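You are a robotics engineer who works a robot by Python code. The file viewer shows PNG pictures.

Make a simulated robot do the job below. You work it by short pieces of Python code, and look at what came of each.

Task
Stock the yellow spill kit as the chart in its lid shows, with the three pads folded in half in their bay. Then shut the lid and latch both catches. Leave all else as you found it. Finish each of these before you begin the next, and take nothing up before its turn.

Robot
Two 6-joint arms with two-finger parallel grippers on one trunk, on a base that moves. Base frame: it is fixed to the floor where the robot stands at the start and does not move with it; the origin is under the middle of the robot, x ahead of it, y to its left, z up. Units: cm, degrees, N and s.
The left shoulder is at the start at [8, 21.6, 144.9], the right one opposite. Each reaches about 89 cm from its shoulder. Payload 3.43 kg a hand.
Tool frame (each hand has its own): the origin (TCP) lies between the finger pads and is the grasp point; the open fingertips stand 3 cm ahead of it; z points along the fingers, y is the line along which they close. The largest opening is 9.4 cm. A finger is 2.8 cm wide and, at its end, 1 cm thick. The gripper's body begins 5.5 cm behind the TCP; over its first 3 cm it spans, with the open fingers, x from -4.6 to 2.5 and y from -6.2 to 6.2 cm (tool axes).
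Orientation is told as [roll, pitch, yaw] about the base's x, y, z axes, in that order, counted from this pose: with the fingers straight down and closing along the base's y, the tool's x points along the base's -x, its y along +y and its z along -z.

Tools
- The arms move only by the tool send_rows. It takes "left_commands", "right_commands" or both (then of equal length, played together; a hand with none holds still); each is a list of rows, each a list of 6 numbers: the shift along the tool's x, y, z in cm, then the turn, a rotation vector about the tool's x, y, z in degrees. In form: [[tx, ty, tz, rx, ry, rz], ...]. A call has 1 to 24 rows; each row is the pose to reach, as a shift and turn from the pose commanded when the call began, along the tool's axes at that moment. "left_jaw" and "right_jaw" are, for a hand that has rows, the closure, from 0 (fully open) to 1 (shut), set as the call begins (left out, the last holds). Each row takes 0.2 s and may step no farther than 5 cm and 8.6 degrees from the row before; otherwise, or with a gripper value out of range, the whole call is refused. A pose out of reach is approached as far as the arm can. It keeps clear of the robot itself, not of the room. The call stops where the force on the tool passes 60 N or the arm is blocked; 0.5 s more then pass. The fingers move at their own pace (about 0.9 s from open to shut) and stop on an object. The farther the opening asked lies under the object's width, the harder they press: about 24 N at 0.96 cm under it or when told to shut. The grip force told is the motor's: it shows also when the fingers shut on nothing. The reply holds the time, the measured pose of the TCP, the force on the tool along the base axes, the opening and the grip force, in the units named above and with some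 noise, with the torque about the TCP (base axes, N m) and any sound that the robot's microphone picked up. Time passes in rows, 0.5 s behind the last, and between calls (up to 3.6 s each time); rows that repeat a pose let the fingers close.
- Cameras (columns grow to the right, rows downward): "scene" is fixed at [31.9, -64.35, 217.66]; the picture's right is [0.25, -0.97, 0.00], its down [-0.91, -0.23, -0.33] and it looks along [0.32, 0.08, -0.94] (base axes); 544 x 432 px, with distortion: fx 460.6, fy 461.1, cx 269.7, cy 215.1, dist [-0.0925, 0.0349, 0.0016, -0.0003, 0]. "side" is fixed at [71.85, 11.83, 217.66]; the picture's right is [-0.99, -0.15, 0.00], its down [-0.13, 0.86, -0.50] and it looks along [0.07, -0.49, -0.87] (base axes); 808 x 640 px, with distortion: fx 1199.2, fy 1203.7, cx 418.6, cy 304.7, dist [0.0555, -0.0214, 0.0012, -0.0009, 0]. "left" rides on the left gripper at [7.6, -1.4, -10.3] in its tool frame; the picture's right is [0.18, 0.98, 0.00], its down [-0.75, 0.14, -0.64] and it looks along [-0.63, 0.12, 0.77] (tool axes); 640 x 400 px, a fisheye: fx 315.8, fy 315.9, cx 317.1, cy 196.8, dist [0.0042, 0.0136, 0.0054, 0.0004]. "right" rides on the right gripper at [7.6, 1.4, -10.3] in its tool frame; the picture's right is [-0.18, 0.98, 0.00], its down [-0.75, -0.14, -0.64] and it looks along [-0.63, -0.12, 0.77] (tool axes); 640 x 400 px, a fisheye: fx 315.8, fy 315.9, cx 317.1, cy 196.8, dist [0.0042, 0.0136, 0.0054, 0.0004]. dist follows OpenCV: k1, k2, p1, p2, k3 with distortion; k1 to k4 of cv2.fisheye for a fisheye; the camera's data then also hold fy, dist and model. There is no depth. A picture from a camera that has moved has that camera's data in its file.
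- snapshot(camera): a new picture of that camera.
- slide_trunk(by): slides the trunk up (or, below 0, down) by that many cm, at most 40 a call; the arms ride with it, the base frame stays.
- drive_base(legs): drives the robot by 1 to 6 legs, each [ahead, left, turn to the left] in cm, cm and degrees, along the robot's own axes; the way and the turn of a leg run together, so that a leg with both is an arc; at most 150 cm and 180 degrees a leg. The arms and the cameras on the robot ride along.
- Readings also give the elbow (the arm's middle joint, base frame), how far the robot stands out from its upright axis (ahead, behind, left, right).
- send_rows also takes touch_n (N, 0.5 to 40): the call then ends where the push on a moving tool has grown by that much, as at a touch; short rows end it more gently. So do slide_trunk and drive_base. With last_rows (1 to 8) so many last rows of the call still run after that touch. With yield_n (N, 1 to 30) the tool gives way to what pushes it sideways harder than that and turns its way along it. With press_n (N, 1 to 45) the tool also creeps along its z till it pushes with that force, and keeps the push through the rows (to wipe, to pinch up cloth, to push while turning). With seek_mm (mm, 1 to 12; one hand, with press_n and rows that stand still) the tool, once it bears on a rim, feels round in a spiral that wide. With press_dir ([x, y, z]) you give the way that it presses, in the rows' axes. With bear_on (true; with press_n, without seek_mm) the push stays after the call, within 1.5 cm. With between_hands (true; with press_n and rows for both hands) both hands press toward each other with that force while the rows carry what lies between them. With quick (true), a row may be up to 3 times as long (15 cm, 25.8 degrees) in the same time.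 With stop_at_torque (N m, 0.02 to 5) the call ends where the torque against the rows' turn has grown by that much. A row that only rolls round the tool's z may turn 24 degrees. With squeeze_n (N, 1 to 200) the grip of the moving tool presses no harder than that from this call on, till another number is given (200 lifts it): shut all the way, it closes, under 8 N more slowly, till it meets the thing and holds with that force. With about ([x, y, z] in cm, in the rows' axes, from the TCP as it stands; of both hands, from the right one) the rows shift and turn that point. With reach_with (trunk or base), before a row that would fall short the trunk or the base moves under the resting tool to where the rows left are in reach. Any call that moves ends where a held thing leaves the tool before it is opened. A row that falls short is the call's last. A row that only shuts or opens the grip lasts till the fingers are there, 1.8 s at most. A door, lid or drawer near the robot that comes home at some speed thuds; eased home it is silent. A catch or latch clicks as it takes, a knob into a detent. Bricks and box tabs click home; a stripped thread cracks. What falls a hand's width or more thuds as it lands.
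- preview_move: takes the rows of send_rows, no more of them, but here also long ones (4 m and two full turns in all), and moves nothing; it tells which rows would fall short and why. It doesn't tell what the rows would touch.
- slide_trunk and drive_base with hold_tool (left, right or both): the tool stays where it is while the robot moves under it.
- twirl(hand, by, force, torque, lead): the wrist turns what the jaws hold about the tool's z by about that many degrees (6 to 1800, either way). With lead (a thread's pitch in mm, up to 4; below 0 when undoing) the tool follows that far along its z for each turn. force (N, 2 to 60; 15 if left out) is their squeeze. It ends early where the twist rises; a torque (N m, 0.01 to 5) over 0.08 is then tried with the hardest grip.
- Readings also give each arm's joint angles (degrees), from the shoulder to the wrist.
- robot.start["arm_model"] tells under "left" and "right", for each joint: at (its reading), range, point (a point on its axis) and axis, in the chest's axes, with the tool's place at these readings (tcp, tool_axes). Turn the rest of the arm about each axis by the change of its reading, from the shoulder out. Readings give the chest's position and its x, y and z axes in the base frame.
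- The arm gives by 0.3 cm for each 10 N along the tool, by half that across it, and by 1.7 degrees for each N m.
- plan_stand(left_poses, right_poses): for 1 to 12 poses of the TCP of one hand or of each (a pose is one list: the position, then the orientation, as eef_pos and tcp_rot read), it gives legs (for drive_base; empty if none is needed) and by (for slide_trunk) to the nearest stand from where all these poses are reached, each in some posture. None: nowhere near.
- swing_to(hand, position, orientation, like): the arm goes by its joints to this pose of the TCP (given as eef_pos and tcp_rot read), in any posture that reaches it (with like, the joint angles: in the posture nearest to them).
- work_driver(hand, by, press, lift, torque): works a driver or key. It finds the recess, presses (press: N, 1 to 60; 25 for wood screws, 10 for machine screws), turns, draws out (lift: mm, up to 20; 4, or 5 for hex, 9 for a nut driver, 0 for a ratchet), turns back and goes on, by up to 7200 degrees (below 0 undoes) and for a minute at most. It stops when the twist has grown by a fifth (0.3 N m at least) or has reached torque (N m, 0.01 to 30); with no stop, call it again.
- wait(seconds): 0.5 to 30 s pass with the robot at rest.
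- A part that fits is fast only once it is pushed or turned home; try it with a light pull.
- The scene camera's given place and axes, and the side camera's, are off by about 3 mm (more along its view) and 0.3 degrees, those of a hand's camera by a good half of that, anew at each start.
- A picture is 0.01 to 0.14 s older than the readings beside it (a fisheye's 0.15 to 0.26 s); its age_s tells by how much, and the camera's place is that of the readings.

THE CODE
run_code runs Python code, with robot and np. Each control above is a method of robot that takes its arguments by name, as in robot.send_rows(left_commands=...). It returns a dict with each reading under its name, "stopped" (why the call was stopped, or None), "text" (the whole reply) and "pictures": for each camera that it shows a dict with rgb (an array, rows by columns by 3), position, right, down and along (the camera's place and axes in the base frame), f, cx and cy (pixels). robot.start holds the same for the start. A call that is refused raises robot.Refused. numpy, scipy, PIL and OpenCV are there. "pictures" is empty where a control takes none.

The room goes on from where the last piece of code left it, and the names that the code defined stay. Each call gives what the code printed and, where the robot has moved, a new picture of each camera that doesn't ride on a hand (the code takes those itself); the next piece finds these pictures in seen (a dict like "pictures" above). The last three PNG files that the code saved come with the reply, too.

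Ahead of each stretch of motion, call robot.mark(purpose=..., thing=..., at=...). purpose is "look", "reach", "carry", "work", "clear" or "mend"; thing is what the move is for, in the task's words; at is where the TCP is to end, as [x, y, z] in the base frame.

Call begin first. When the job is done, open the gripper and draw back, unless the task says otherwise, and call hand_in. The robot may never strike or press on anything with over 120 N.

Request:
begin()

```text
The code runs in /workdir/runs/start0.
clock: 0.0
left_eef_pos: [45.81, -4.98, 100.57]
left_tcp_rot: [0.0, 0.0, 0.0]
left_wrist_force: [0.0, 0.0, 0.0]
left_wrist_torque: [0.0, 0.0, 0.0]
left_grip_width: 9.4
left_gripper_force: 0.2
left_joint angles: [-35.1, 19.5, 0.0, 93.9, 0.0, -113.4, 35.1]
left_elbow: [20.7, 12.6, 111.9]
right_eef_pos: [40.71, -48.55, 100.17]
right_tcp_rot: [0.0, -0.1, 0.2]
right_wrist_force: [0.0, 0.0, 0.0]
right_wrist_torque: [0.0, 0.0, 0.0]
right_grip_width: 9.4
right_gripper_force: 0.0
right_joint angles: [39.5, 13.5, 0.0, 101.8, 0.0, -115.2, -39.7]
right_elbow: [17.3, -29.2, 110.5]
trunk travel left (down, up): [-78.0, 6.0]
robot x, y, heading: [0.06, -0.21, -0.1]
stands out: [51.0, 33.0, 31.0, 55.0]
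chest position: [0.03, -0.02, 144.85]
chest axes: [[1.0, 0.0, -0.0002], [0.0, 1.0, 0.0001], [0.0002, -0.0001, 1.0]]
at 0 s; pictures: scene, side
```

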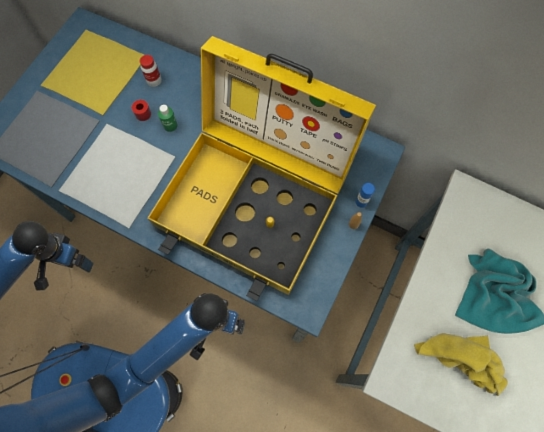

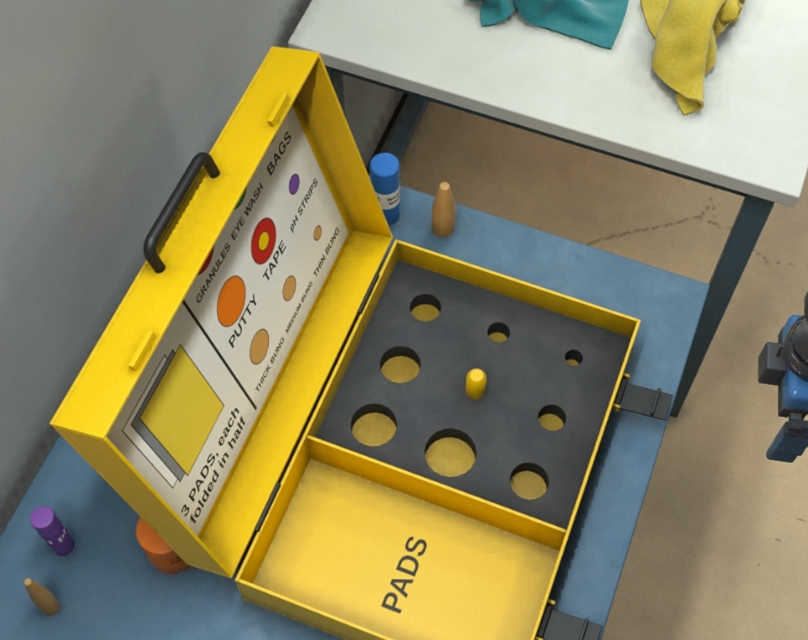

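```python
import numpy as np, cv2, json
from PIL import Image
print(robot.start.keys())
for k,v in robot.start.items():
    if k not in('pictures','text'): print(k,v)
P=robot.start['pictures']
for n,p in P.items():
    print(n,{k:v for k,v in p.items() if k!='rgb'})
    im=Image.fromarray(p['rgb']); im.save(f'start_{n}_raw.png')
Image.fromarray(P['scene']['rgb']).resize((544*3,432*3),Image.LANCZOS).save('scene3.png')
L=robot.snapshot(camera='left'); R=robot.snapshot(camera='right')
print(L.keys())
Image.fromarray(L['pictures']['left']['rgb']).resize((1280,800),Image.LANCZOS).save('l.png')
Image.fromarray(R['pictures']['right']['rgb']).resize((1280,800),Image.LANCZOS).save('r.png')
```

```text
dict_keys(['stopped', 'text', 'clock', 'left_eef_pos', 'left_tcp_rot', 'left_wrist_force', 'left_wrist_torque', 'left_grip_width', 'left_gripper_force', 'left_joint angles', 'left_elbow', 'right_eef_pos', 'right_tcp_rot', 'right_wrist_force', 'right_wrist_torque', 'right_grip_width', 'right_gripper_force', 'right_joint angles', 'right_elbow', 'trunk travel left (down, up)', 'robot x, y, heading', 'stands out', 'chest position', 'chest axes', 'pictures', 'arm_model'])
stopped None
clock 0.0
left_eef_pos [45.81, -4.98, 100.57]
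left_tcp_rot [0.0, 0.0, 0.0]
left_wrist_force [0.0, 0.0, 0.0]
left_wrist_torque [0.0, 0.0, 0.0]
left_grip_width 9.4
left_gripper_force 0.2
left_joint angles [-35.1, 19.5, 0.0, 93.9, 0.0, -113.4, 35.1]
left_elbow [20.7, 12.6, 111.9]
right_eef_pos [40.71, -48.55, 100.17]
right_tcp_rot [0.0, -0.1, 0.2]
right_wrist_force [0.0, 0.0, 0.0]
right_wrist_torque [0.0, 0.0, 0.0]
right_grip_width 9.4
right_gripper_force 0.0
right_joint angles [39.5, 13.5, 0.0, 101.8, 0.0, -115.2, -39.7]
right_elbow [17.3, -29.2, 110.5]
trunk travel left (down, up) [-78.0, 6.0]
robot x, y, heading [0.06, -0.21, -0.1]
stands out [51.0, 33.0, 31.0, 55.0]
chest position [0.03, -0.02, 144.85]
chest axes [[1.0, 0.0, -0.0002], [0.0, 1.0, 0.0001], [0.0002, -0.0001, 1.0]]
arm_model {'left': {'at': [-35.07, 19.45, 0.0, 93.87, 0.0, -113.35, 35.07], 'range': [[-107.0, 107.0], [-66.0, 124.0], [0.0, 0.0], [2.0, 147.0], [-164.0, 164.0], [-115.0, 115.0], [-172.0, 172.0]], 'point': [[7.97, 21.58, 10.21], [7.97, 21.58, 0.02], [10.94, 19.5, -10.23], [20.71, 12.64, -32.92], [29.55, 6.43, -32.29], [45.78, -4.96, -23.74], [45.78, -4.96, -30.74]], 'axis': [[-0.0002, 0.0001, 1.0], [-0.5745, -0.8185, 0.0], [0.0, 0.0, 0.0], [-0.5745, -0.8185, 0.0], [-0.7515, 0.5275, -0.3961], [-0.5745, -0.8185, 0.0], [0.0002, -0.0002, 1.0]], 'slides': [False, False, False, False, False, False, False], 'tcp': [45.77, -4.95, -44.24], 'tool_axes': [[-1.0, -0.0001, 0.0002], [-0.0001, 1.0, 0.0002], [-0.0002, 0.0002, -1.0]]}, 'right': {'at': [39.55, 13.51, 0.0, 101.76, 0.04, -115.2, -39.7], 'range': [[-107.0, 107.0], [-66.0, 124.0], [0.0, 0.0], [2.0, 147.0], [-164.0, 164.0], [-115.0, 115.0], [-172.0, 172.0]], 'point': [[7.97, -21.55, 10.21], [7.97, -21.55, 0.03], [9.93, -23.16, -10.55], [17.28, -29.23, -34.35], [25.58, -36.09, -33.36], [40.64, -48.52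, -24.14], [40.65, -48.52, -31.14]], 'axis': [[0.0002, -0.0001, -1.0], [-0.6367, -0.7711, 0.0], [0.0, 0.0, 0.0], [-0.6367, -0.7711, 0.0], [0.6973, -0.5757, 0.427], [-0.6365, -0.7713, -0.0006], [0.0015, -0.0004, -1.0]], 'slides': [False, False, False, False, False, False, False], 'tcp': [40.67, -48.53, -44.64], 'tool_axes': [[-1.0, -0.003, -0.0015], [-0.003, 1.0, -0.0004], [0.0015, -0.0004, -1.0]]}}
scene {'position': array([ 31.9 , -64.35, 217.66]), 'right': array([ 0.2486, -0.9686,  0.    ]), 'down': array([-0.9143, -0.2347, -0.33  ]), 'along': array([ 0.3197,  0.0821, -0.944 ]), 'f': 460.6, 'cx': 269.7, 'cy': 215.1, 'fy': 461.1, 'dist': array([-0.0925,  0.0349,  0.0016, -0.0003,  0.    ]), 'model': 'radial', 'age_s': 0.021}
right {'position': array([ 33.09, -47.06, 110.41]), 'right': array([1.819e-01, 9.834e-01, 3.000e-04]), 'down': array([ 0.7532, -0.1396,  0.6427]), 'along': array([ 0.632 , -0.1167, -0.7661]), 'f': 315.8, 'cx': 317.1, 'cy': 196.8, 'fy': 315.9, 'dist': array([0.0042, 0.0136, 0.0054, 0.0004]), 'model': 'fisheye', 'age_s': 0.174}
left {'position': array([ 38.18,  -6.39, 110.84]), 'right': array([-1.834e-01,  9.830e-01,  7.000e-04]), 'down': array([0.7539, 0.1403, 0.6419]), 'along': array([ 0.6308,  0.1183, -0.7669]), 'f': 315.8, 'cx': 317.1, 'cy': 196.8, 'fy': 315.9, 'dist': array([0.0042, 0.0136, 0.0054, 0.0004]), 'model': 'fisheye', 'age_s': 0.219}
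side {'position': array([ 71.85,  11.83, 217.66]), 'right': array([-0.9892, -0.1469,  0.    ]), 'down': array([-0.1276,  0.8593, -0.4954]), 'along': array([ 0.0728, -0.49  , -0.8687]), 'f': 1199.2, 'cx': 418.6, 'cy': 304.7, 'fy': 1203.7, 'dist': array([ 0.0555, -0.0214,  0.0012, -0.0009,  0.    ]), 'model': 'radial', 'age_s': 0.021}
dict_keys(['stopped', 'text', 'taken', 'pictures'])
at 0 s; pictures: scene3.png, l.png, r.png
```

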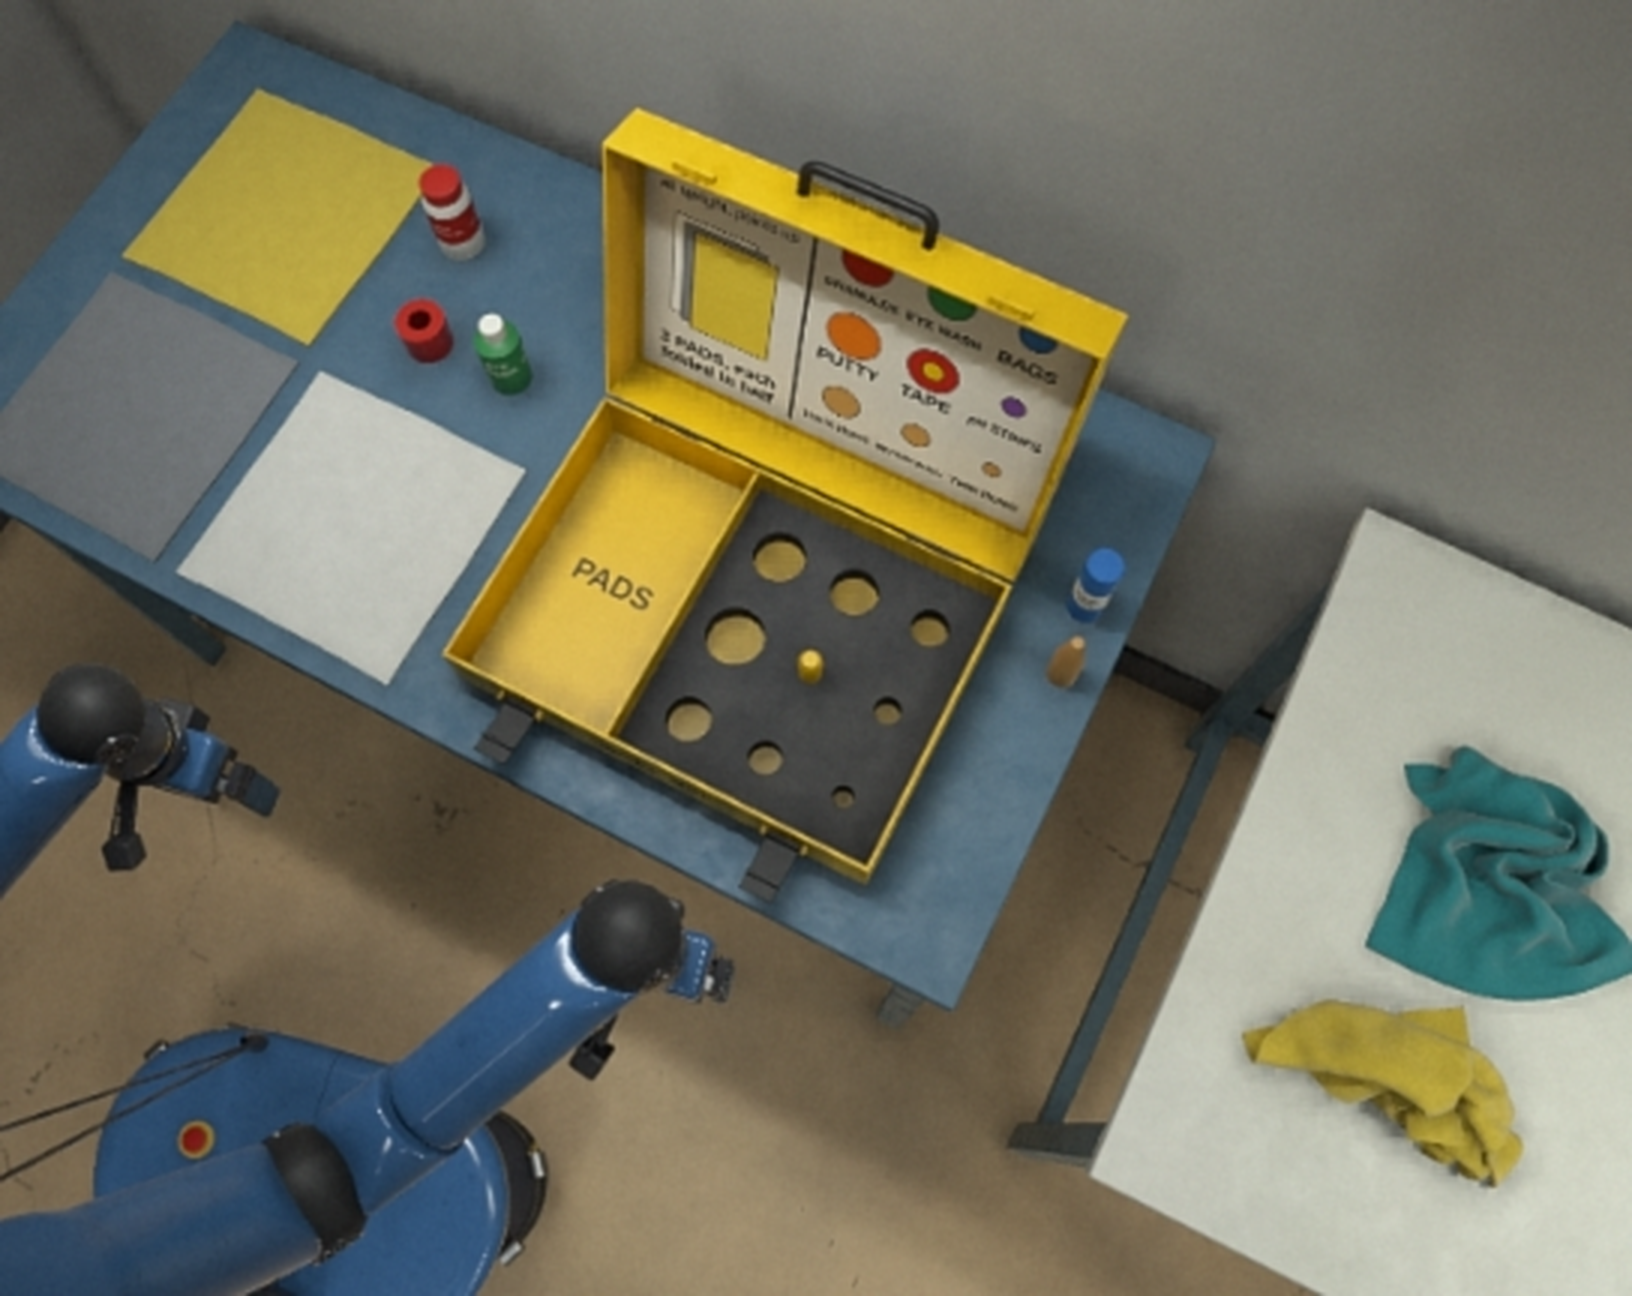

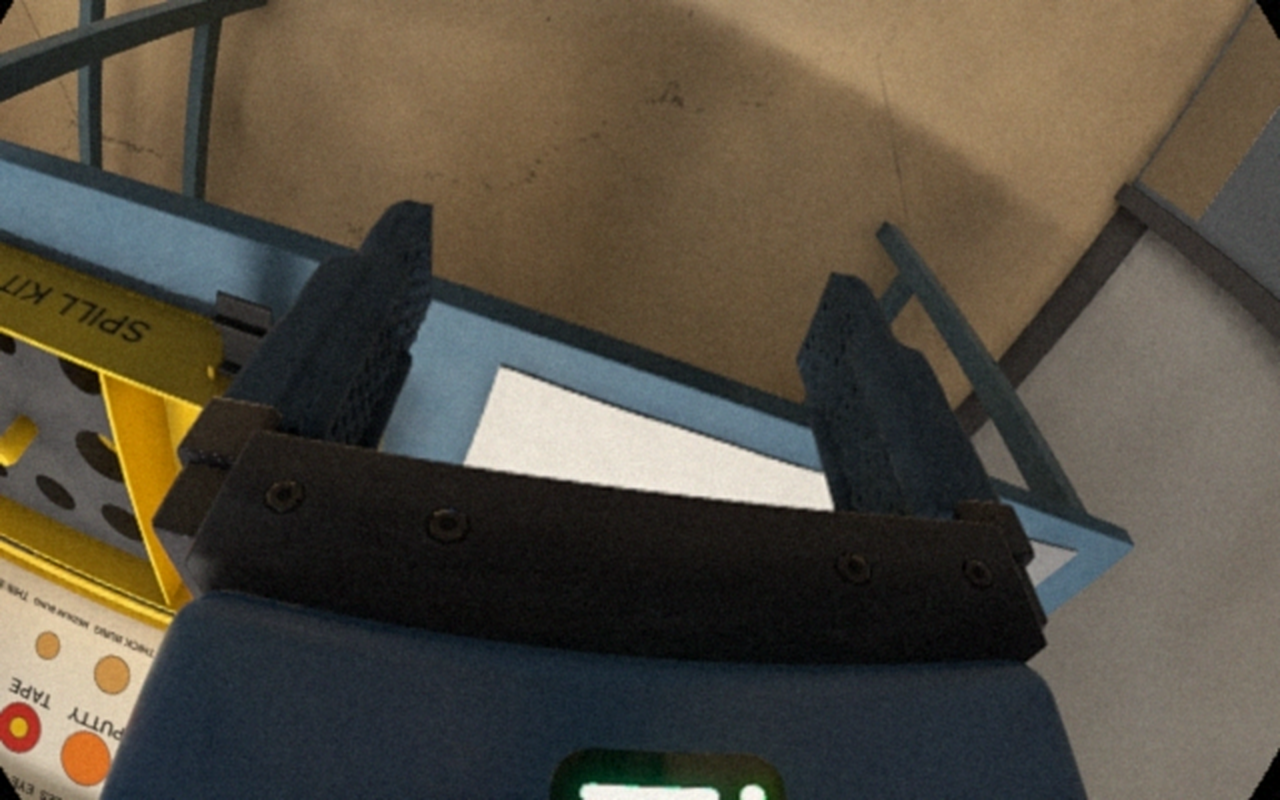

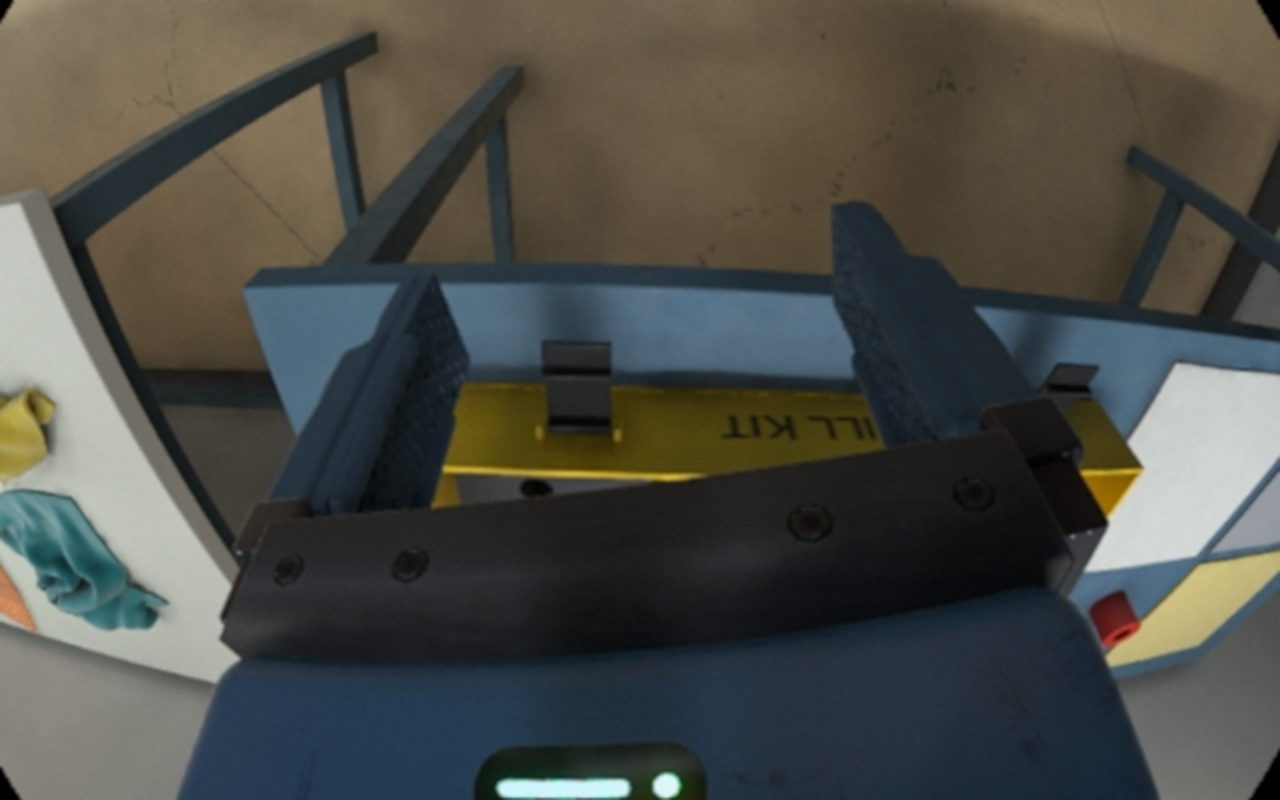

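```python
from scipy.spatial.transform import Rotation as Rot
from scipy.optimize import least_squares
def camR(c): 
    M=np.array([c['right'],c['down'],c['along']],float)
    u,s,vt=np.linalg.svd(M); return u@vt
def Kof(c): return np.array([[c['f'],0,c['cx']],[0,c['fy'],c['cy']],[0,0,1.]])
def ray(c,uv):
    uv=np.array(uv,float).reshape(-1,1,2)
    if c['model']=='fisheye': n=cv2.fisheye.undistortPoints(uv,Kof(c),np.array(c['dist'],float))
    else: n=cv2.undistortPointsIter(uv,Kof(c),np.array(c['dist'],float),None,None,(3,50,1e-9))
    n=n.reshape(-1,2); d=np.c_[n,np.ones(len(n))]@camR(c)
    d/=np.linalg.norm(d,axis=1)[:,None]
    return d[0] if len(d)==1 else d
def proj(c,X):
    X=np.array(X,float).reshape(-1,3); Y=(X-c['position'])@camR(c).T
    if c['model']=='fisheye':
        r=np.hypot(Y[:,0],Y[:,1]); th=np.arctan2(r,Y[:,2]); k=c['dist']
        td=th*(1+k[0]*th**2+k[1]*th**4+k[2]*th**6+k[3]*th**8); s=td/np.maximum(r,1e-9)
        uv=np.c_[Y[:,0]*s*c['f']+c['cx'],Y[:,1]*s*c['fy']+c['cy']]
    else: uv=cv2.projectPoints(Y,np.zeros(3),np.zeros(3),Kof(c),np.array(c['dist'],float))[0].reshape(-1,2)
    return uv[0] if len(uv)==1 else uv
def onz(c,uv,z):
    d=ray(c,uv); d2=np.atleast_2d(d); t=(z-c['position'][2])/d2[:,2]
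    X=c['position']+d2*t[:,None]; return X[0] if len(X)==1 else X
def tri(*obs):
    A=np.zeros((3,3));b=np.zeros(3);ds=[]
    for c,uv in obs:
        d=ray(c,uv);M=np.eye(3)-np.outer(d,d);A+=M;b+=M@c['position'];ds.append((M,c['position']))
    X=np.linalg.solve(A,b); return X,[round(float(np.linalg.norm(M@(X-p))),2) for M,p in ds]
def crop(c,box,s,name,grid=True,pts=None):
    x0,y0,x1,y1=box; rgb=c['rgb'] if isinstance(c,dict) else c
    im=np.array(Image.fromarray(rgb).crop(box).resize(((x1-x0)*s,(y1-y0)*s),Image.BICUBIC)).copy()
    if grid:
        st=10 if (x1-x0)<=160 else (20 if x1-x0<=330 else 50)
        for x in range(-(-x0//st)*st,x1,st):
            X=int((x-x0+.5)*s); cv2.line(im,(X,0),(X,10),(255,0,255),1); cv2.putText(im,str(x),(X-12,22),0,.4,(255,0,255),1)
        for y in range(-(-y0//st)*st,y1,st):
            Y=int((y-y0+.5)*s); cv2.line(im,(0,Y),(10,Y),(255,0,255),1); cv2.putText(im,str(y),(12,Y+4),0,.4,(255,0,255),1)
    if pts is not None:
        for u,v in np.atleast_2d(pts):
            if np.isfinite(u) and abs(u)<5000 and abs(v)<5000: cv2.circle(im,(int((u-x0+.5)*s),int((v-y0+.5)*s)),2,(255,0,255),-1)
    Image.fromarray(im).save(name); return im
np.set_printoptions(precision=2,suppress=True)
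S0=P['scene'];D0=P['side'];L0=L['pictures']['left'];R0=R['pictures']['right']
crop(D0,(30,30,430,600),3,'a.png')
crop(S0,(190,25,390,205),7,'b.png')
crop(D0,(220,220,700,640),3,'c.png')
```

```text
at 0 s; pictures: a.png, b.png, c.png
```

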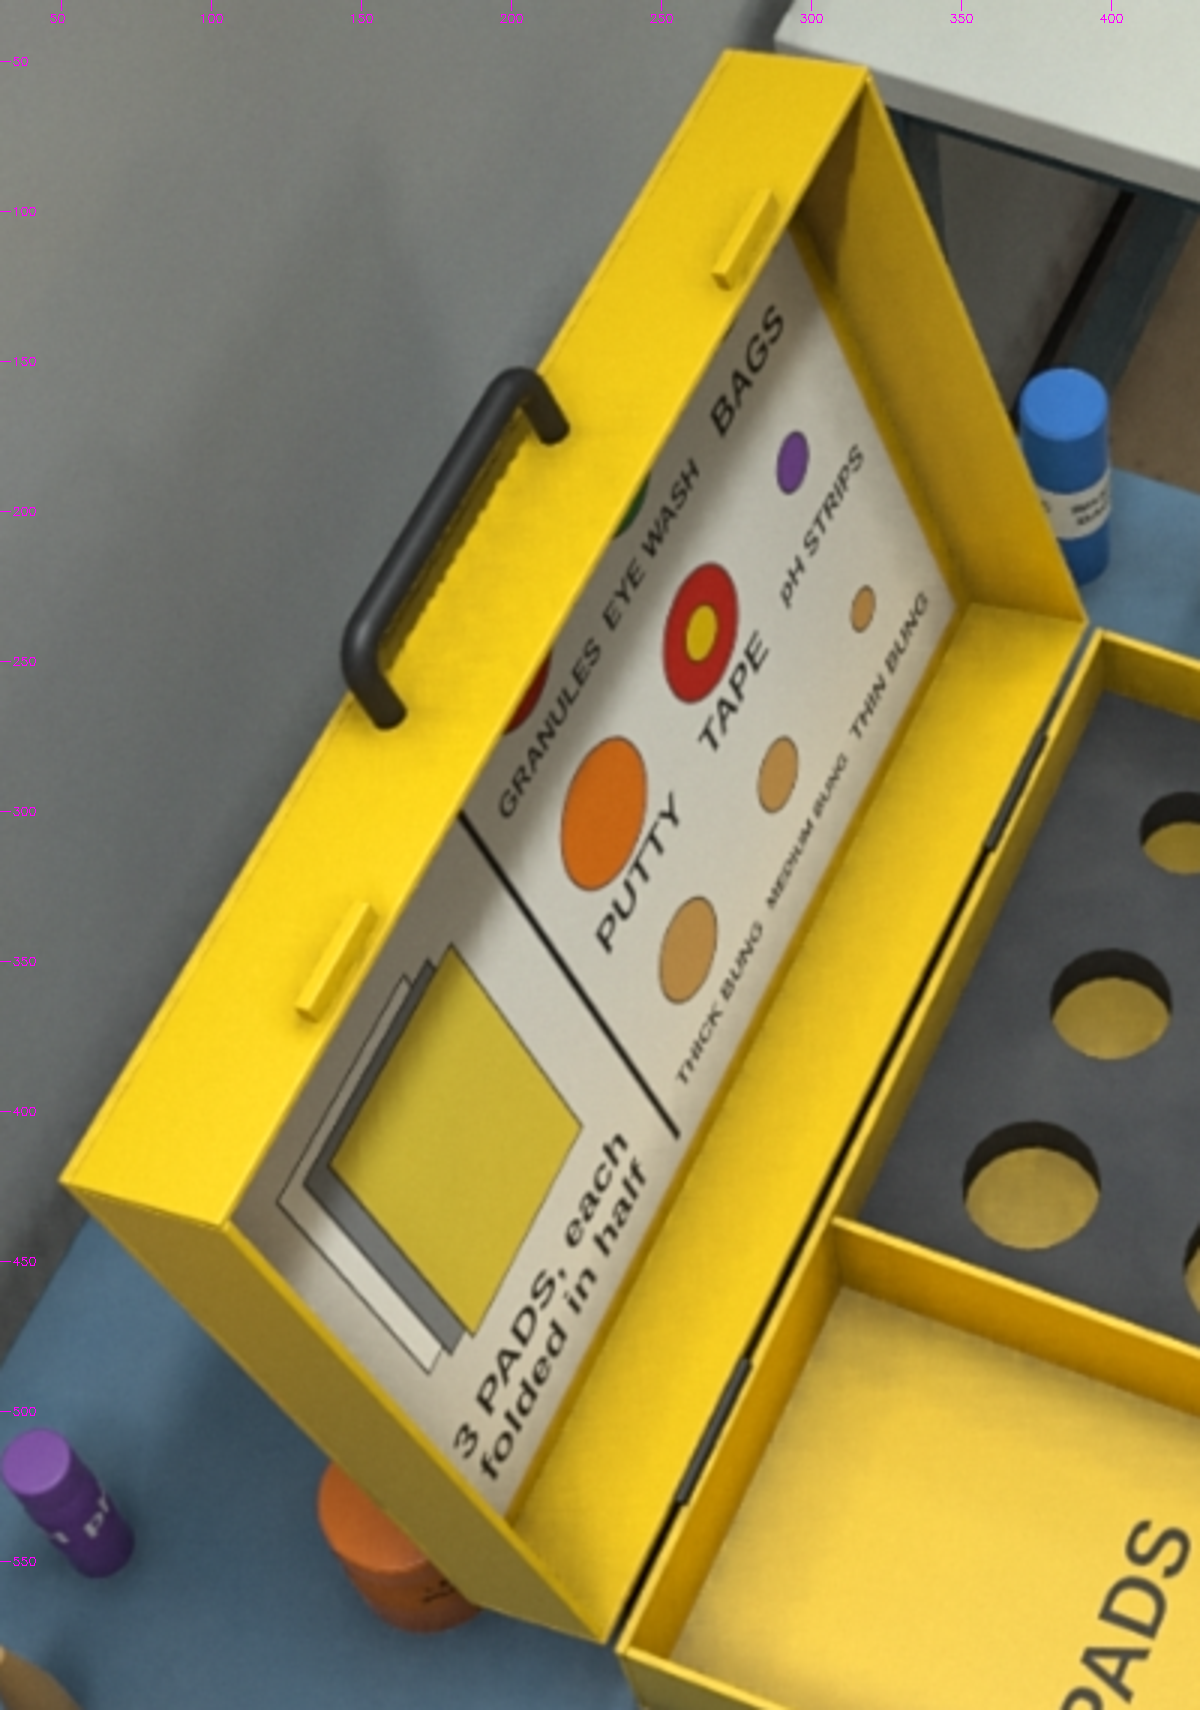

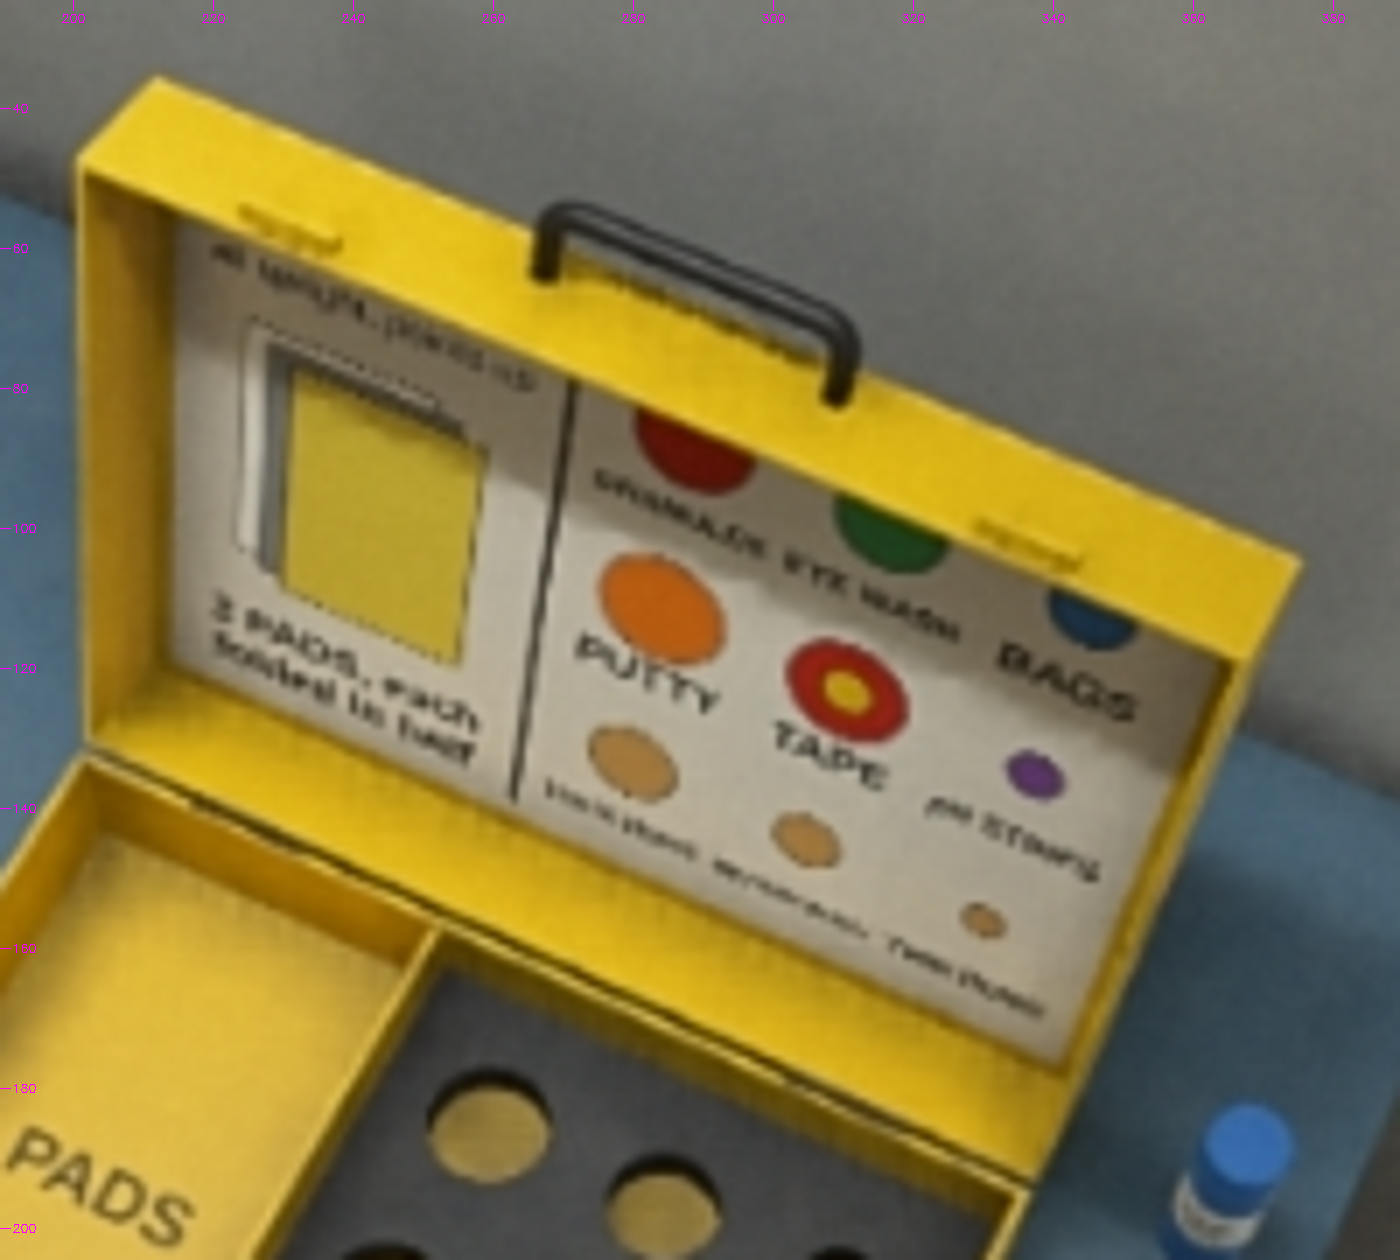

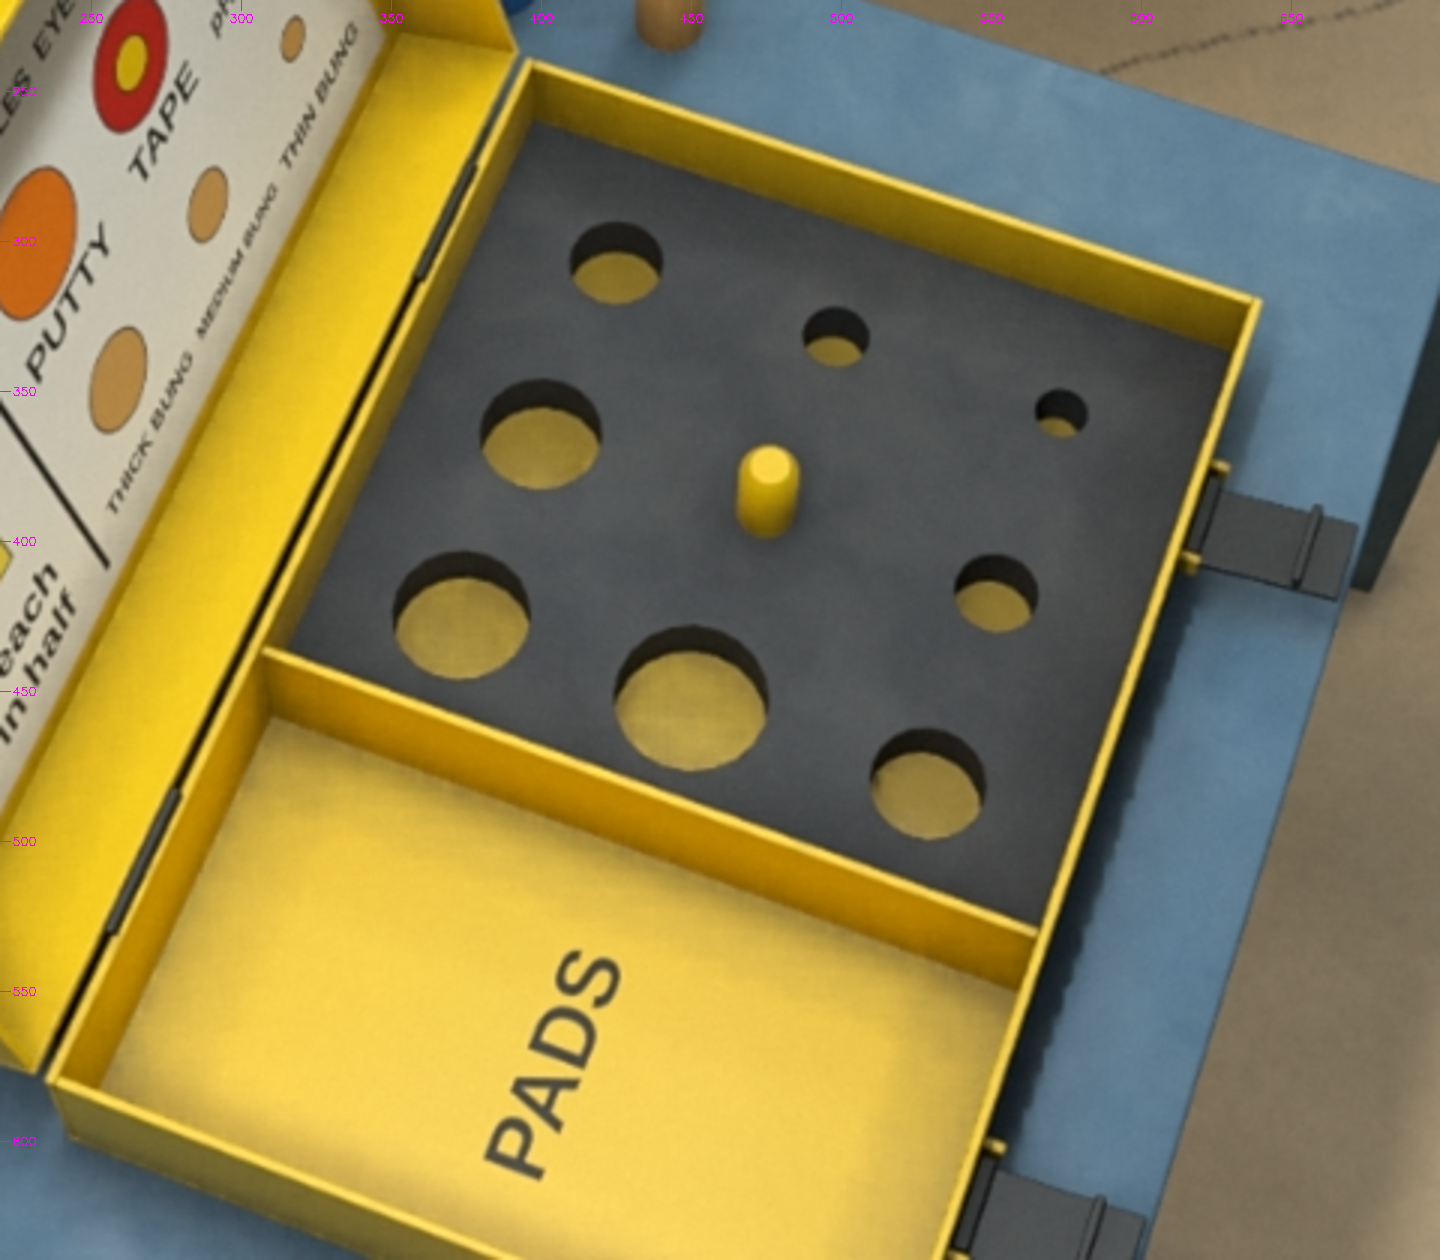

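```python
crop(S0,(140,120,390,320),6,'a.png')
crop(S0,(0,0,210,240),6,'b.png')
crop(D0,(0,440,260,640),5,'c.png')
```

```text
at 0 s; pictures: a.png, b.png, c.png
```

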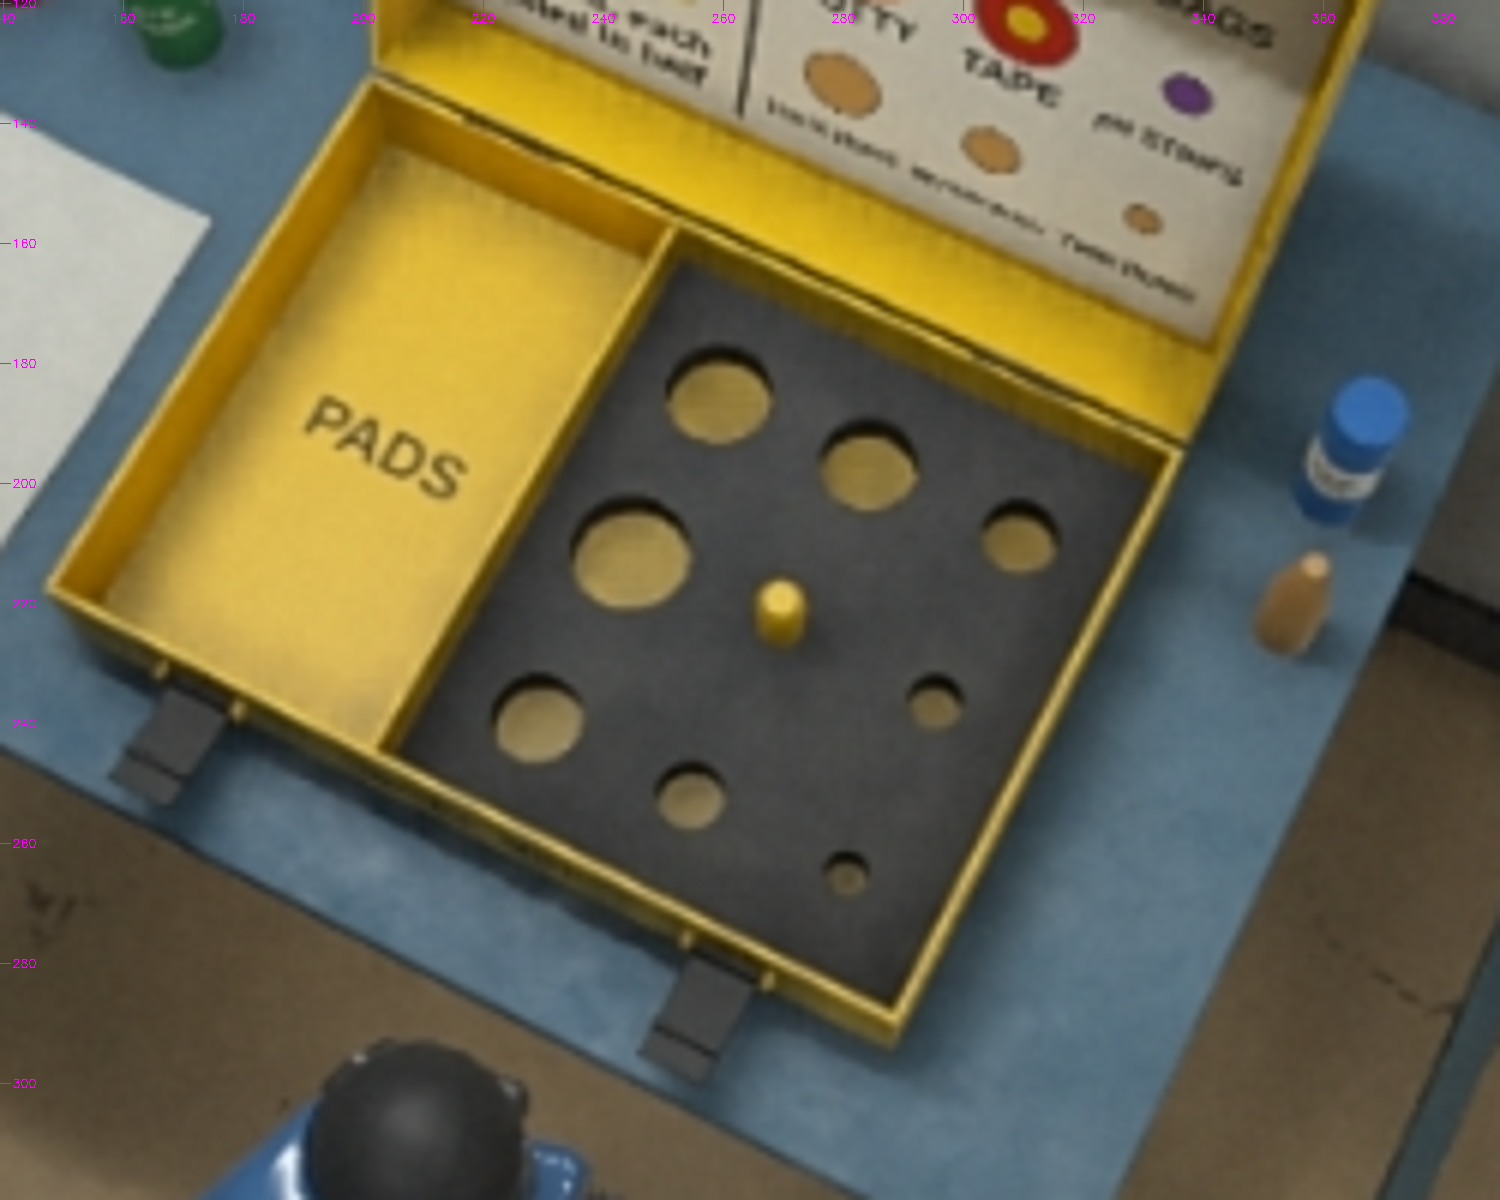

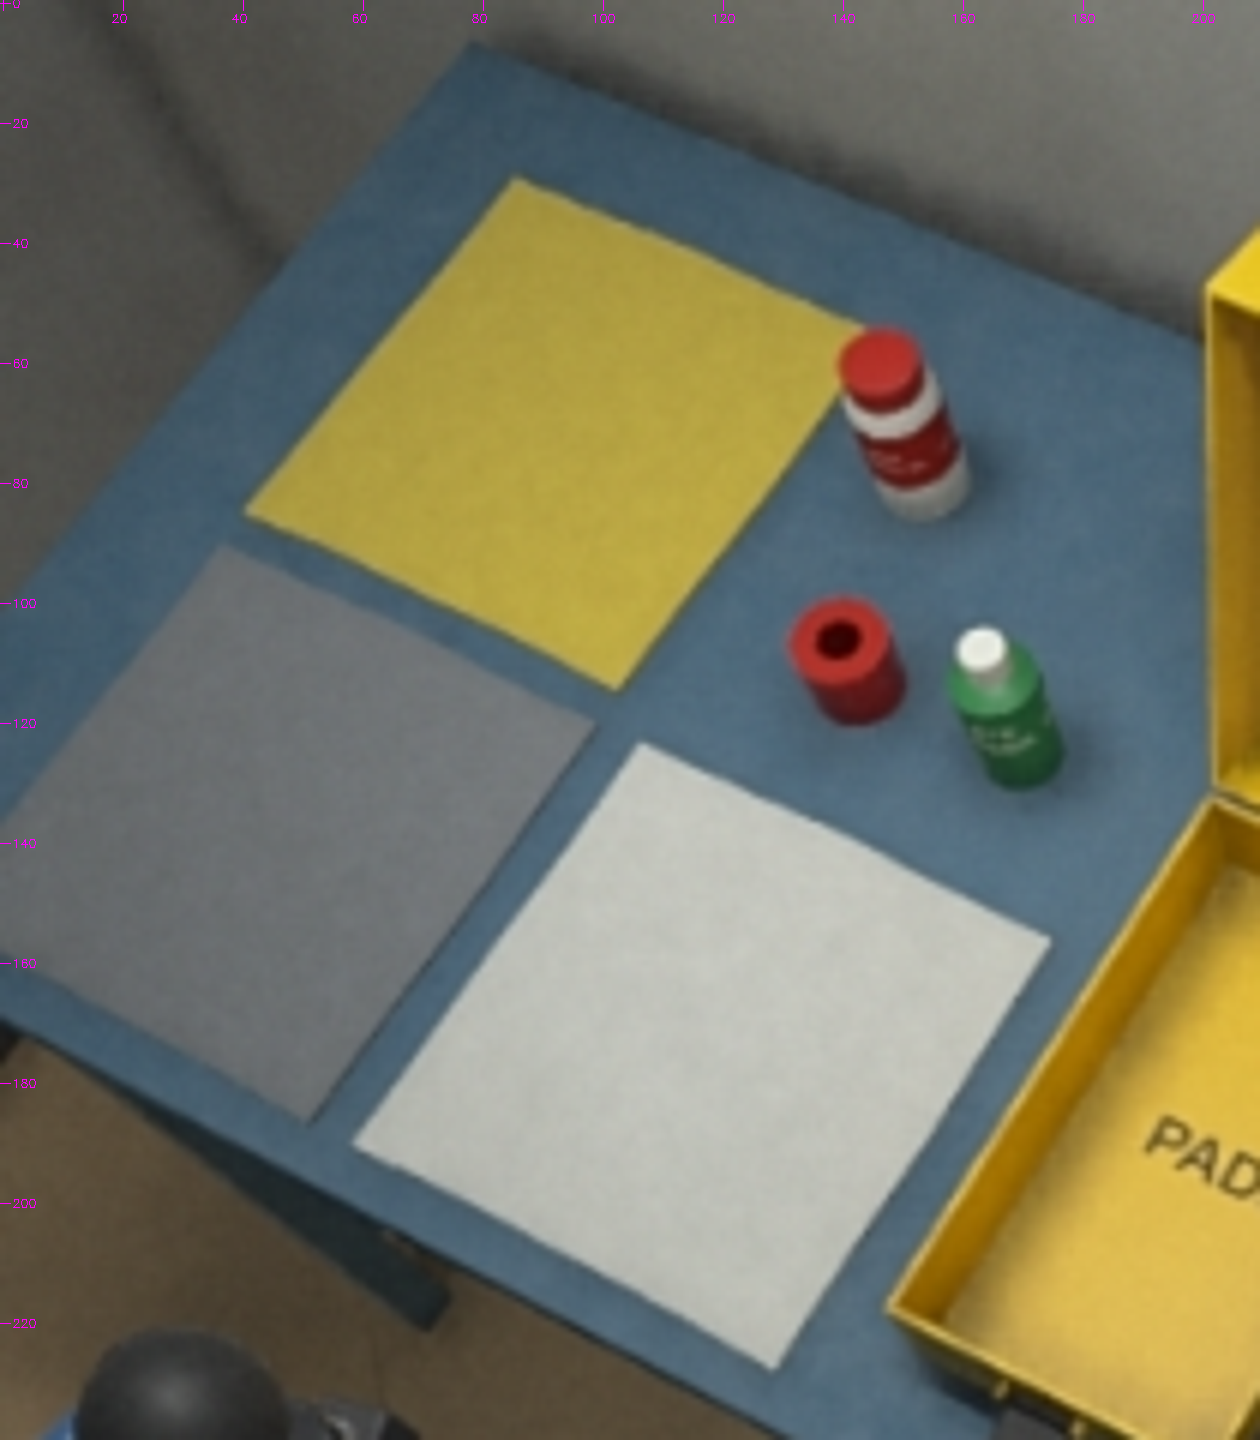

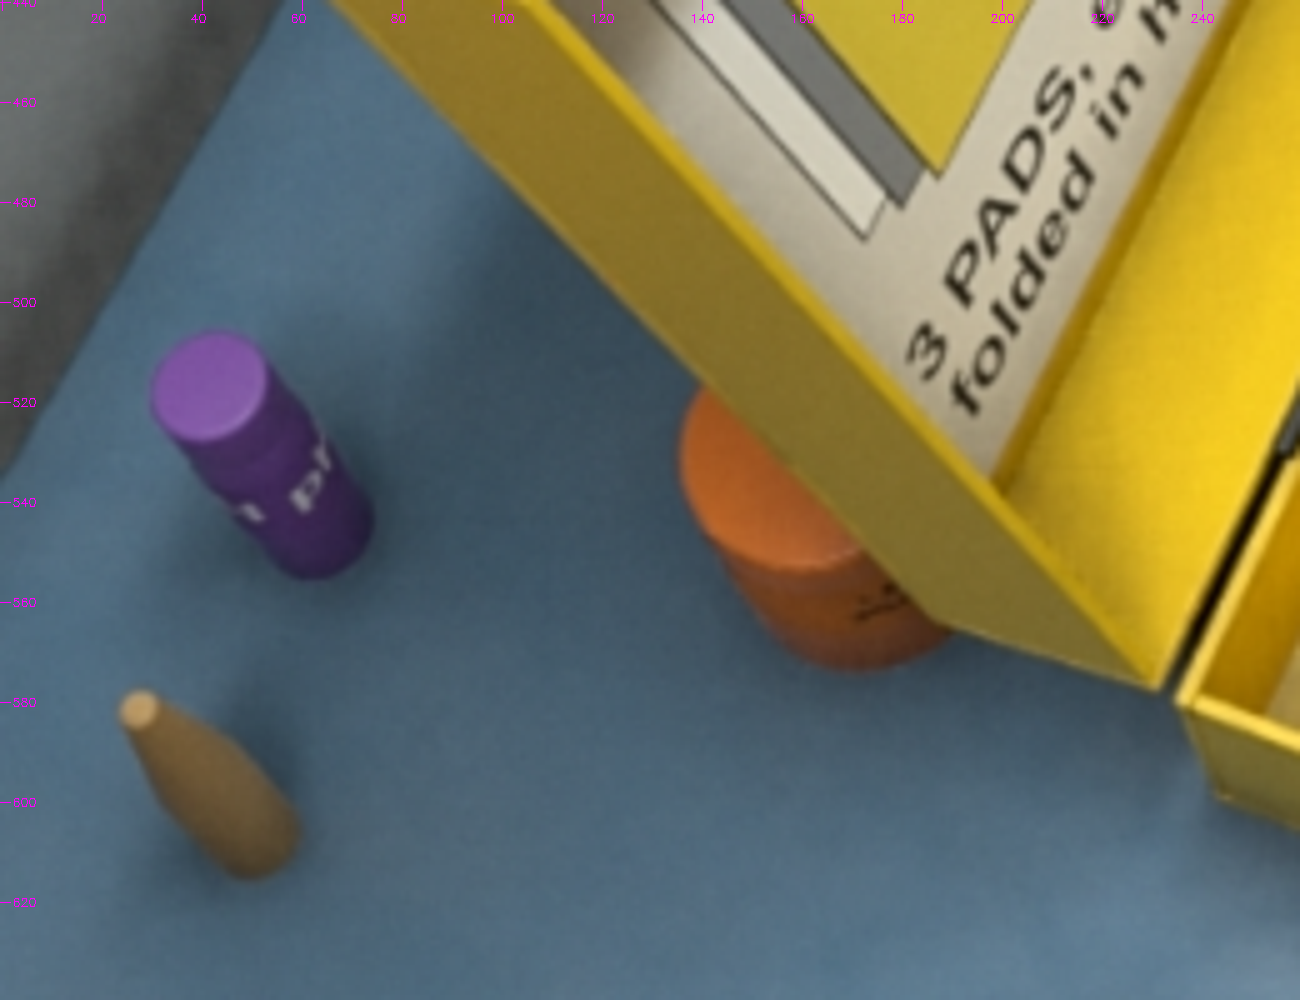

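```python
def cp(X,Y,x0,y0,s): return np.array([X/s-.5+x0,Y/s-.5+y0])
sa=lambda X,Y:cp(X,Y,140,120,6); dc=lambda X,Y:cp(X,Y,220,220,3)
sl=lambda X,Y:cp(X,Y,190,25,7); dl=lambda X,Y:cp(X,Y,30,30,3)
pairs=dict(BL=(sa(372,80),dc(48,1080)),BR=(sa(1185,452),dc(527,59)),FR=(sa(897,1022),dc(1262,300)),
gran=(sa(719,394),dc(461,614)),eye=(sa(869,464),dc(541,433)),bags=(sa(1020,536),dc(617,262)),putty=(sa(631,551),dc(691,697)),
peg=(sa(781,597),dc(769,464)),ph=(sa(935,701),dc(836,336)),thick=(sa(538,717),dc(928,783)),med=(sa(691,794),dc(996,592)),thin=(sa(846,872),dc(1061,412)),
divB=(sa(676,226),dc(265,651)),divF=(sa(380,750),dc(1040,934)),
lidTLf=(sl(78,158),dl(228,1228)),lidTLb=(sl(157,76),dl(61,1181)),lidTRf=(sl(1243,662),dl(868,70)),lidTRb=(sl(1302,561),dl(727,49)),
hL=(sl(543,275),dl(390,717)),hR=(sl(836,397),dl(553,432)),
bagtop=(sa(1370,410),dl(1063,403)),bungR=(sa(1316,566),np.array([444.5,187.5])),
catRtipL=(sa(638,1052),dc(1336,599)),catRtipR=(sa(697,1084),dc(1358,524)),
lugR1=(sa(687,938),dc(1190,562)),lugR2=(sa(768,979),dc(1221,467)),lugL2=(sa(239,710),dc(996,1146)),
)
T={}
for k,(a,b) in pairs.items():
    T[k],e=tri((S0,a),(D0,b)); print(k,T[k],e)
```

```text
BL [ 97.86 -24.6   86.77] [0.14, 0.14]
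BR [ 87.42 -71.2   86.99] [0.22, 0.22]
FR [ 55.45 -63.82  87.25] [0.22, 0.22]
gran [ 86.31 -46.88  82.89] [0.15, 0.15]
eye [ 84.38 -55.5   82.92] [0.19, 0.19]
bags [ 82.41 -64.05  83.  ] [0.19, 0.19]
putty [ 76.6 -44.7  82.9] [0.22, 0.22]
peg [ 74.65 -53.24  87.38] [0.18, 0.18]
ph [ 72.66 -61.84  83.  ] [0.17, 0.17]
thick [ 66.81 -42.48  82.86] [0.23, 0.23]
med [ 64.86 -51.07  82.93] [0.2, 0.2]
thin [ 62.91 -59.6   83.07] [0.17, 0.17]
divB [ 93.41 -42.66  86.58] [0.28, 0.28]
divF [ 62.25 -35.84  86.14] [0.37, 0.37]
lidTLf [105.8  -26.38 119.25] [0.35, 0.35]
lidTLb [111.54 -27.63 117.8 ] [0.22, 0.22]
lidTRf [ 95.29 -72.75 119.31] [0.13, 0.13]
lidTRb [100.89 -74.21 117.88] [0.17, 0.17]
hL [105.7  -44.6  118.36] [0.17, 0.17]
hR [103.11 -56.36 118.36] [0.17, 0.17]
bagtop [ 90.07 -79.48  91.53] [0.14, 0.14]
bungR [ 82.06 -78.56  89.35] [0.27, 0.27]
catRtipL [ 51.42 -52.05  84.55] [0.23, 0.23]
catRtipR [ 50.66 -55.28  84.95] [0.14, 0.14]
lugR1 [ 57.36 -52.87  84.49] [0.28, 0.28]
lugR2 [ 56.38 -57.23  84.67] [0.25, 0.25]
lugL2 [ 62.96 -28.02  84.47] [0.25, 0.25]
at 0 s; pictures: none, as the robot has not moved
```

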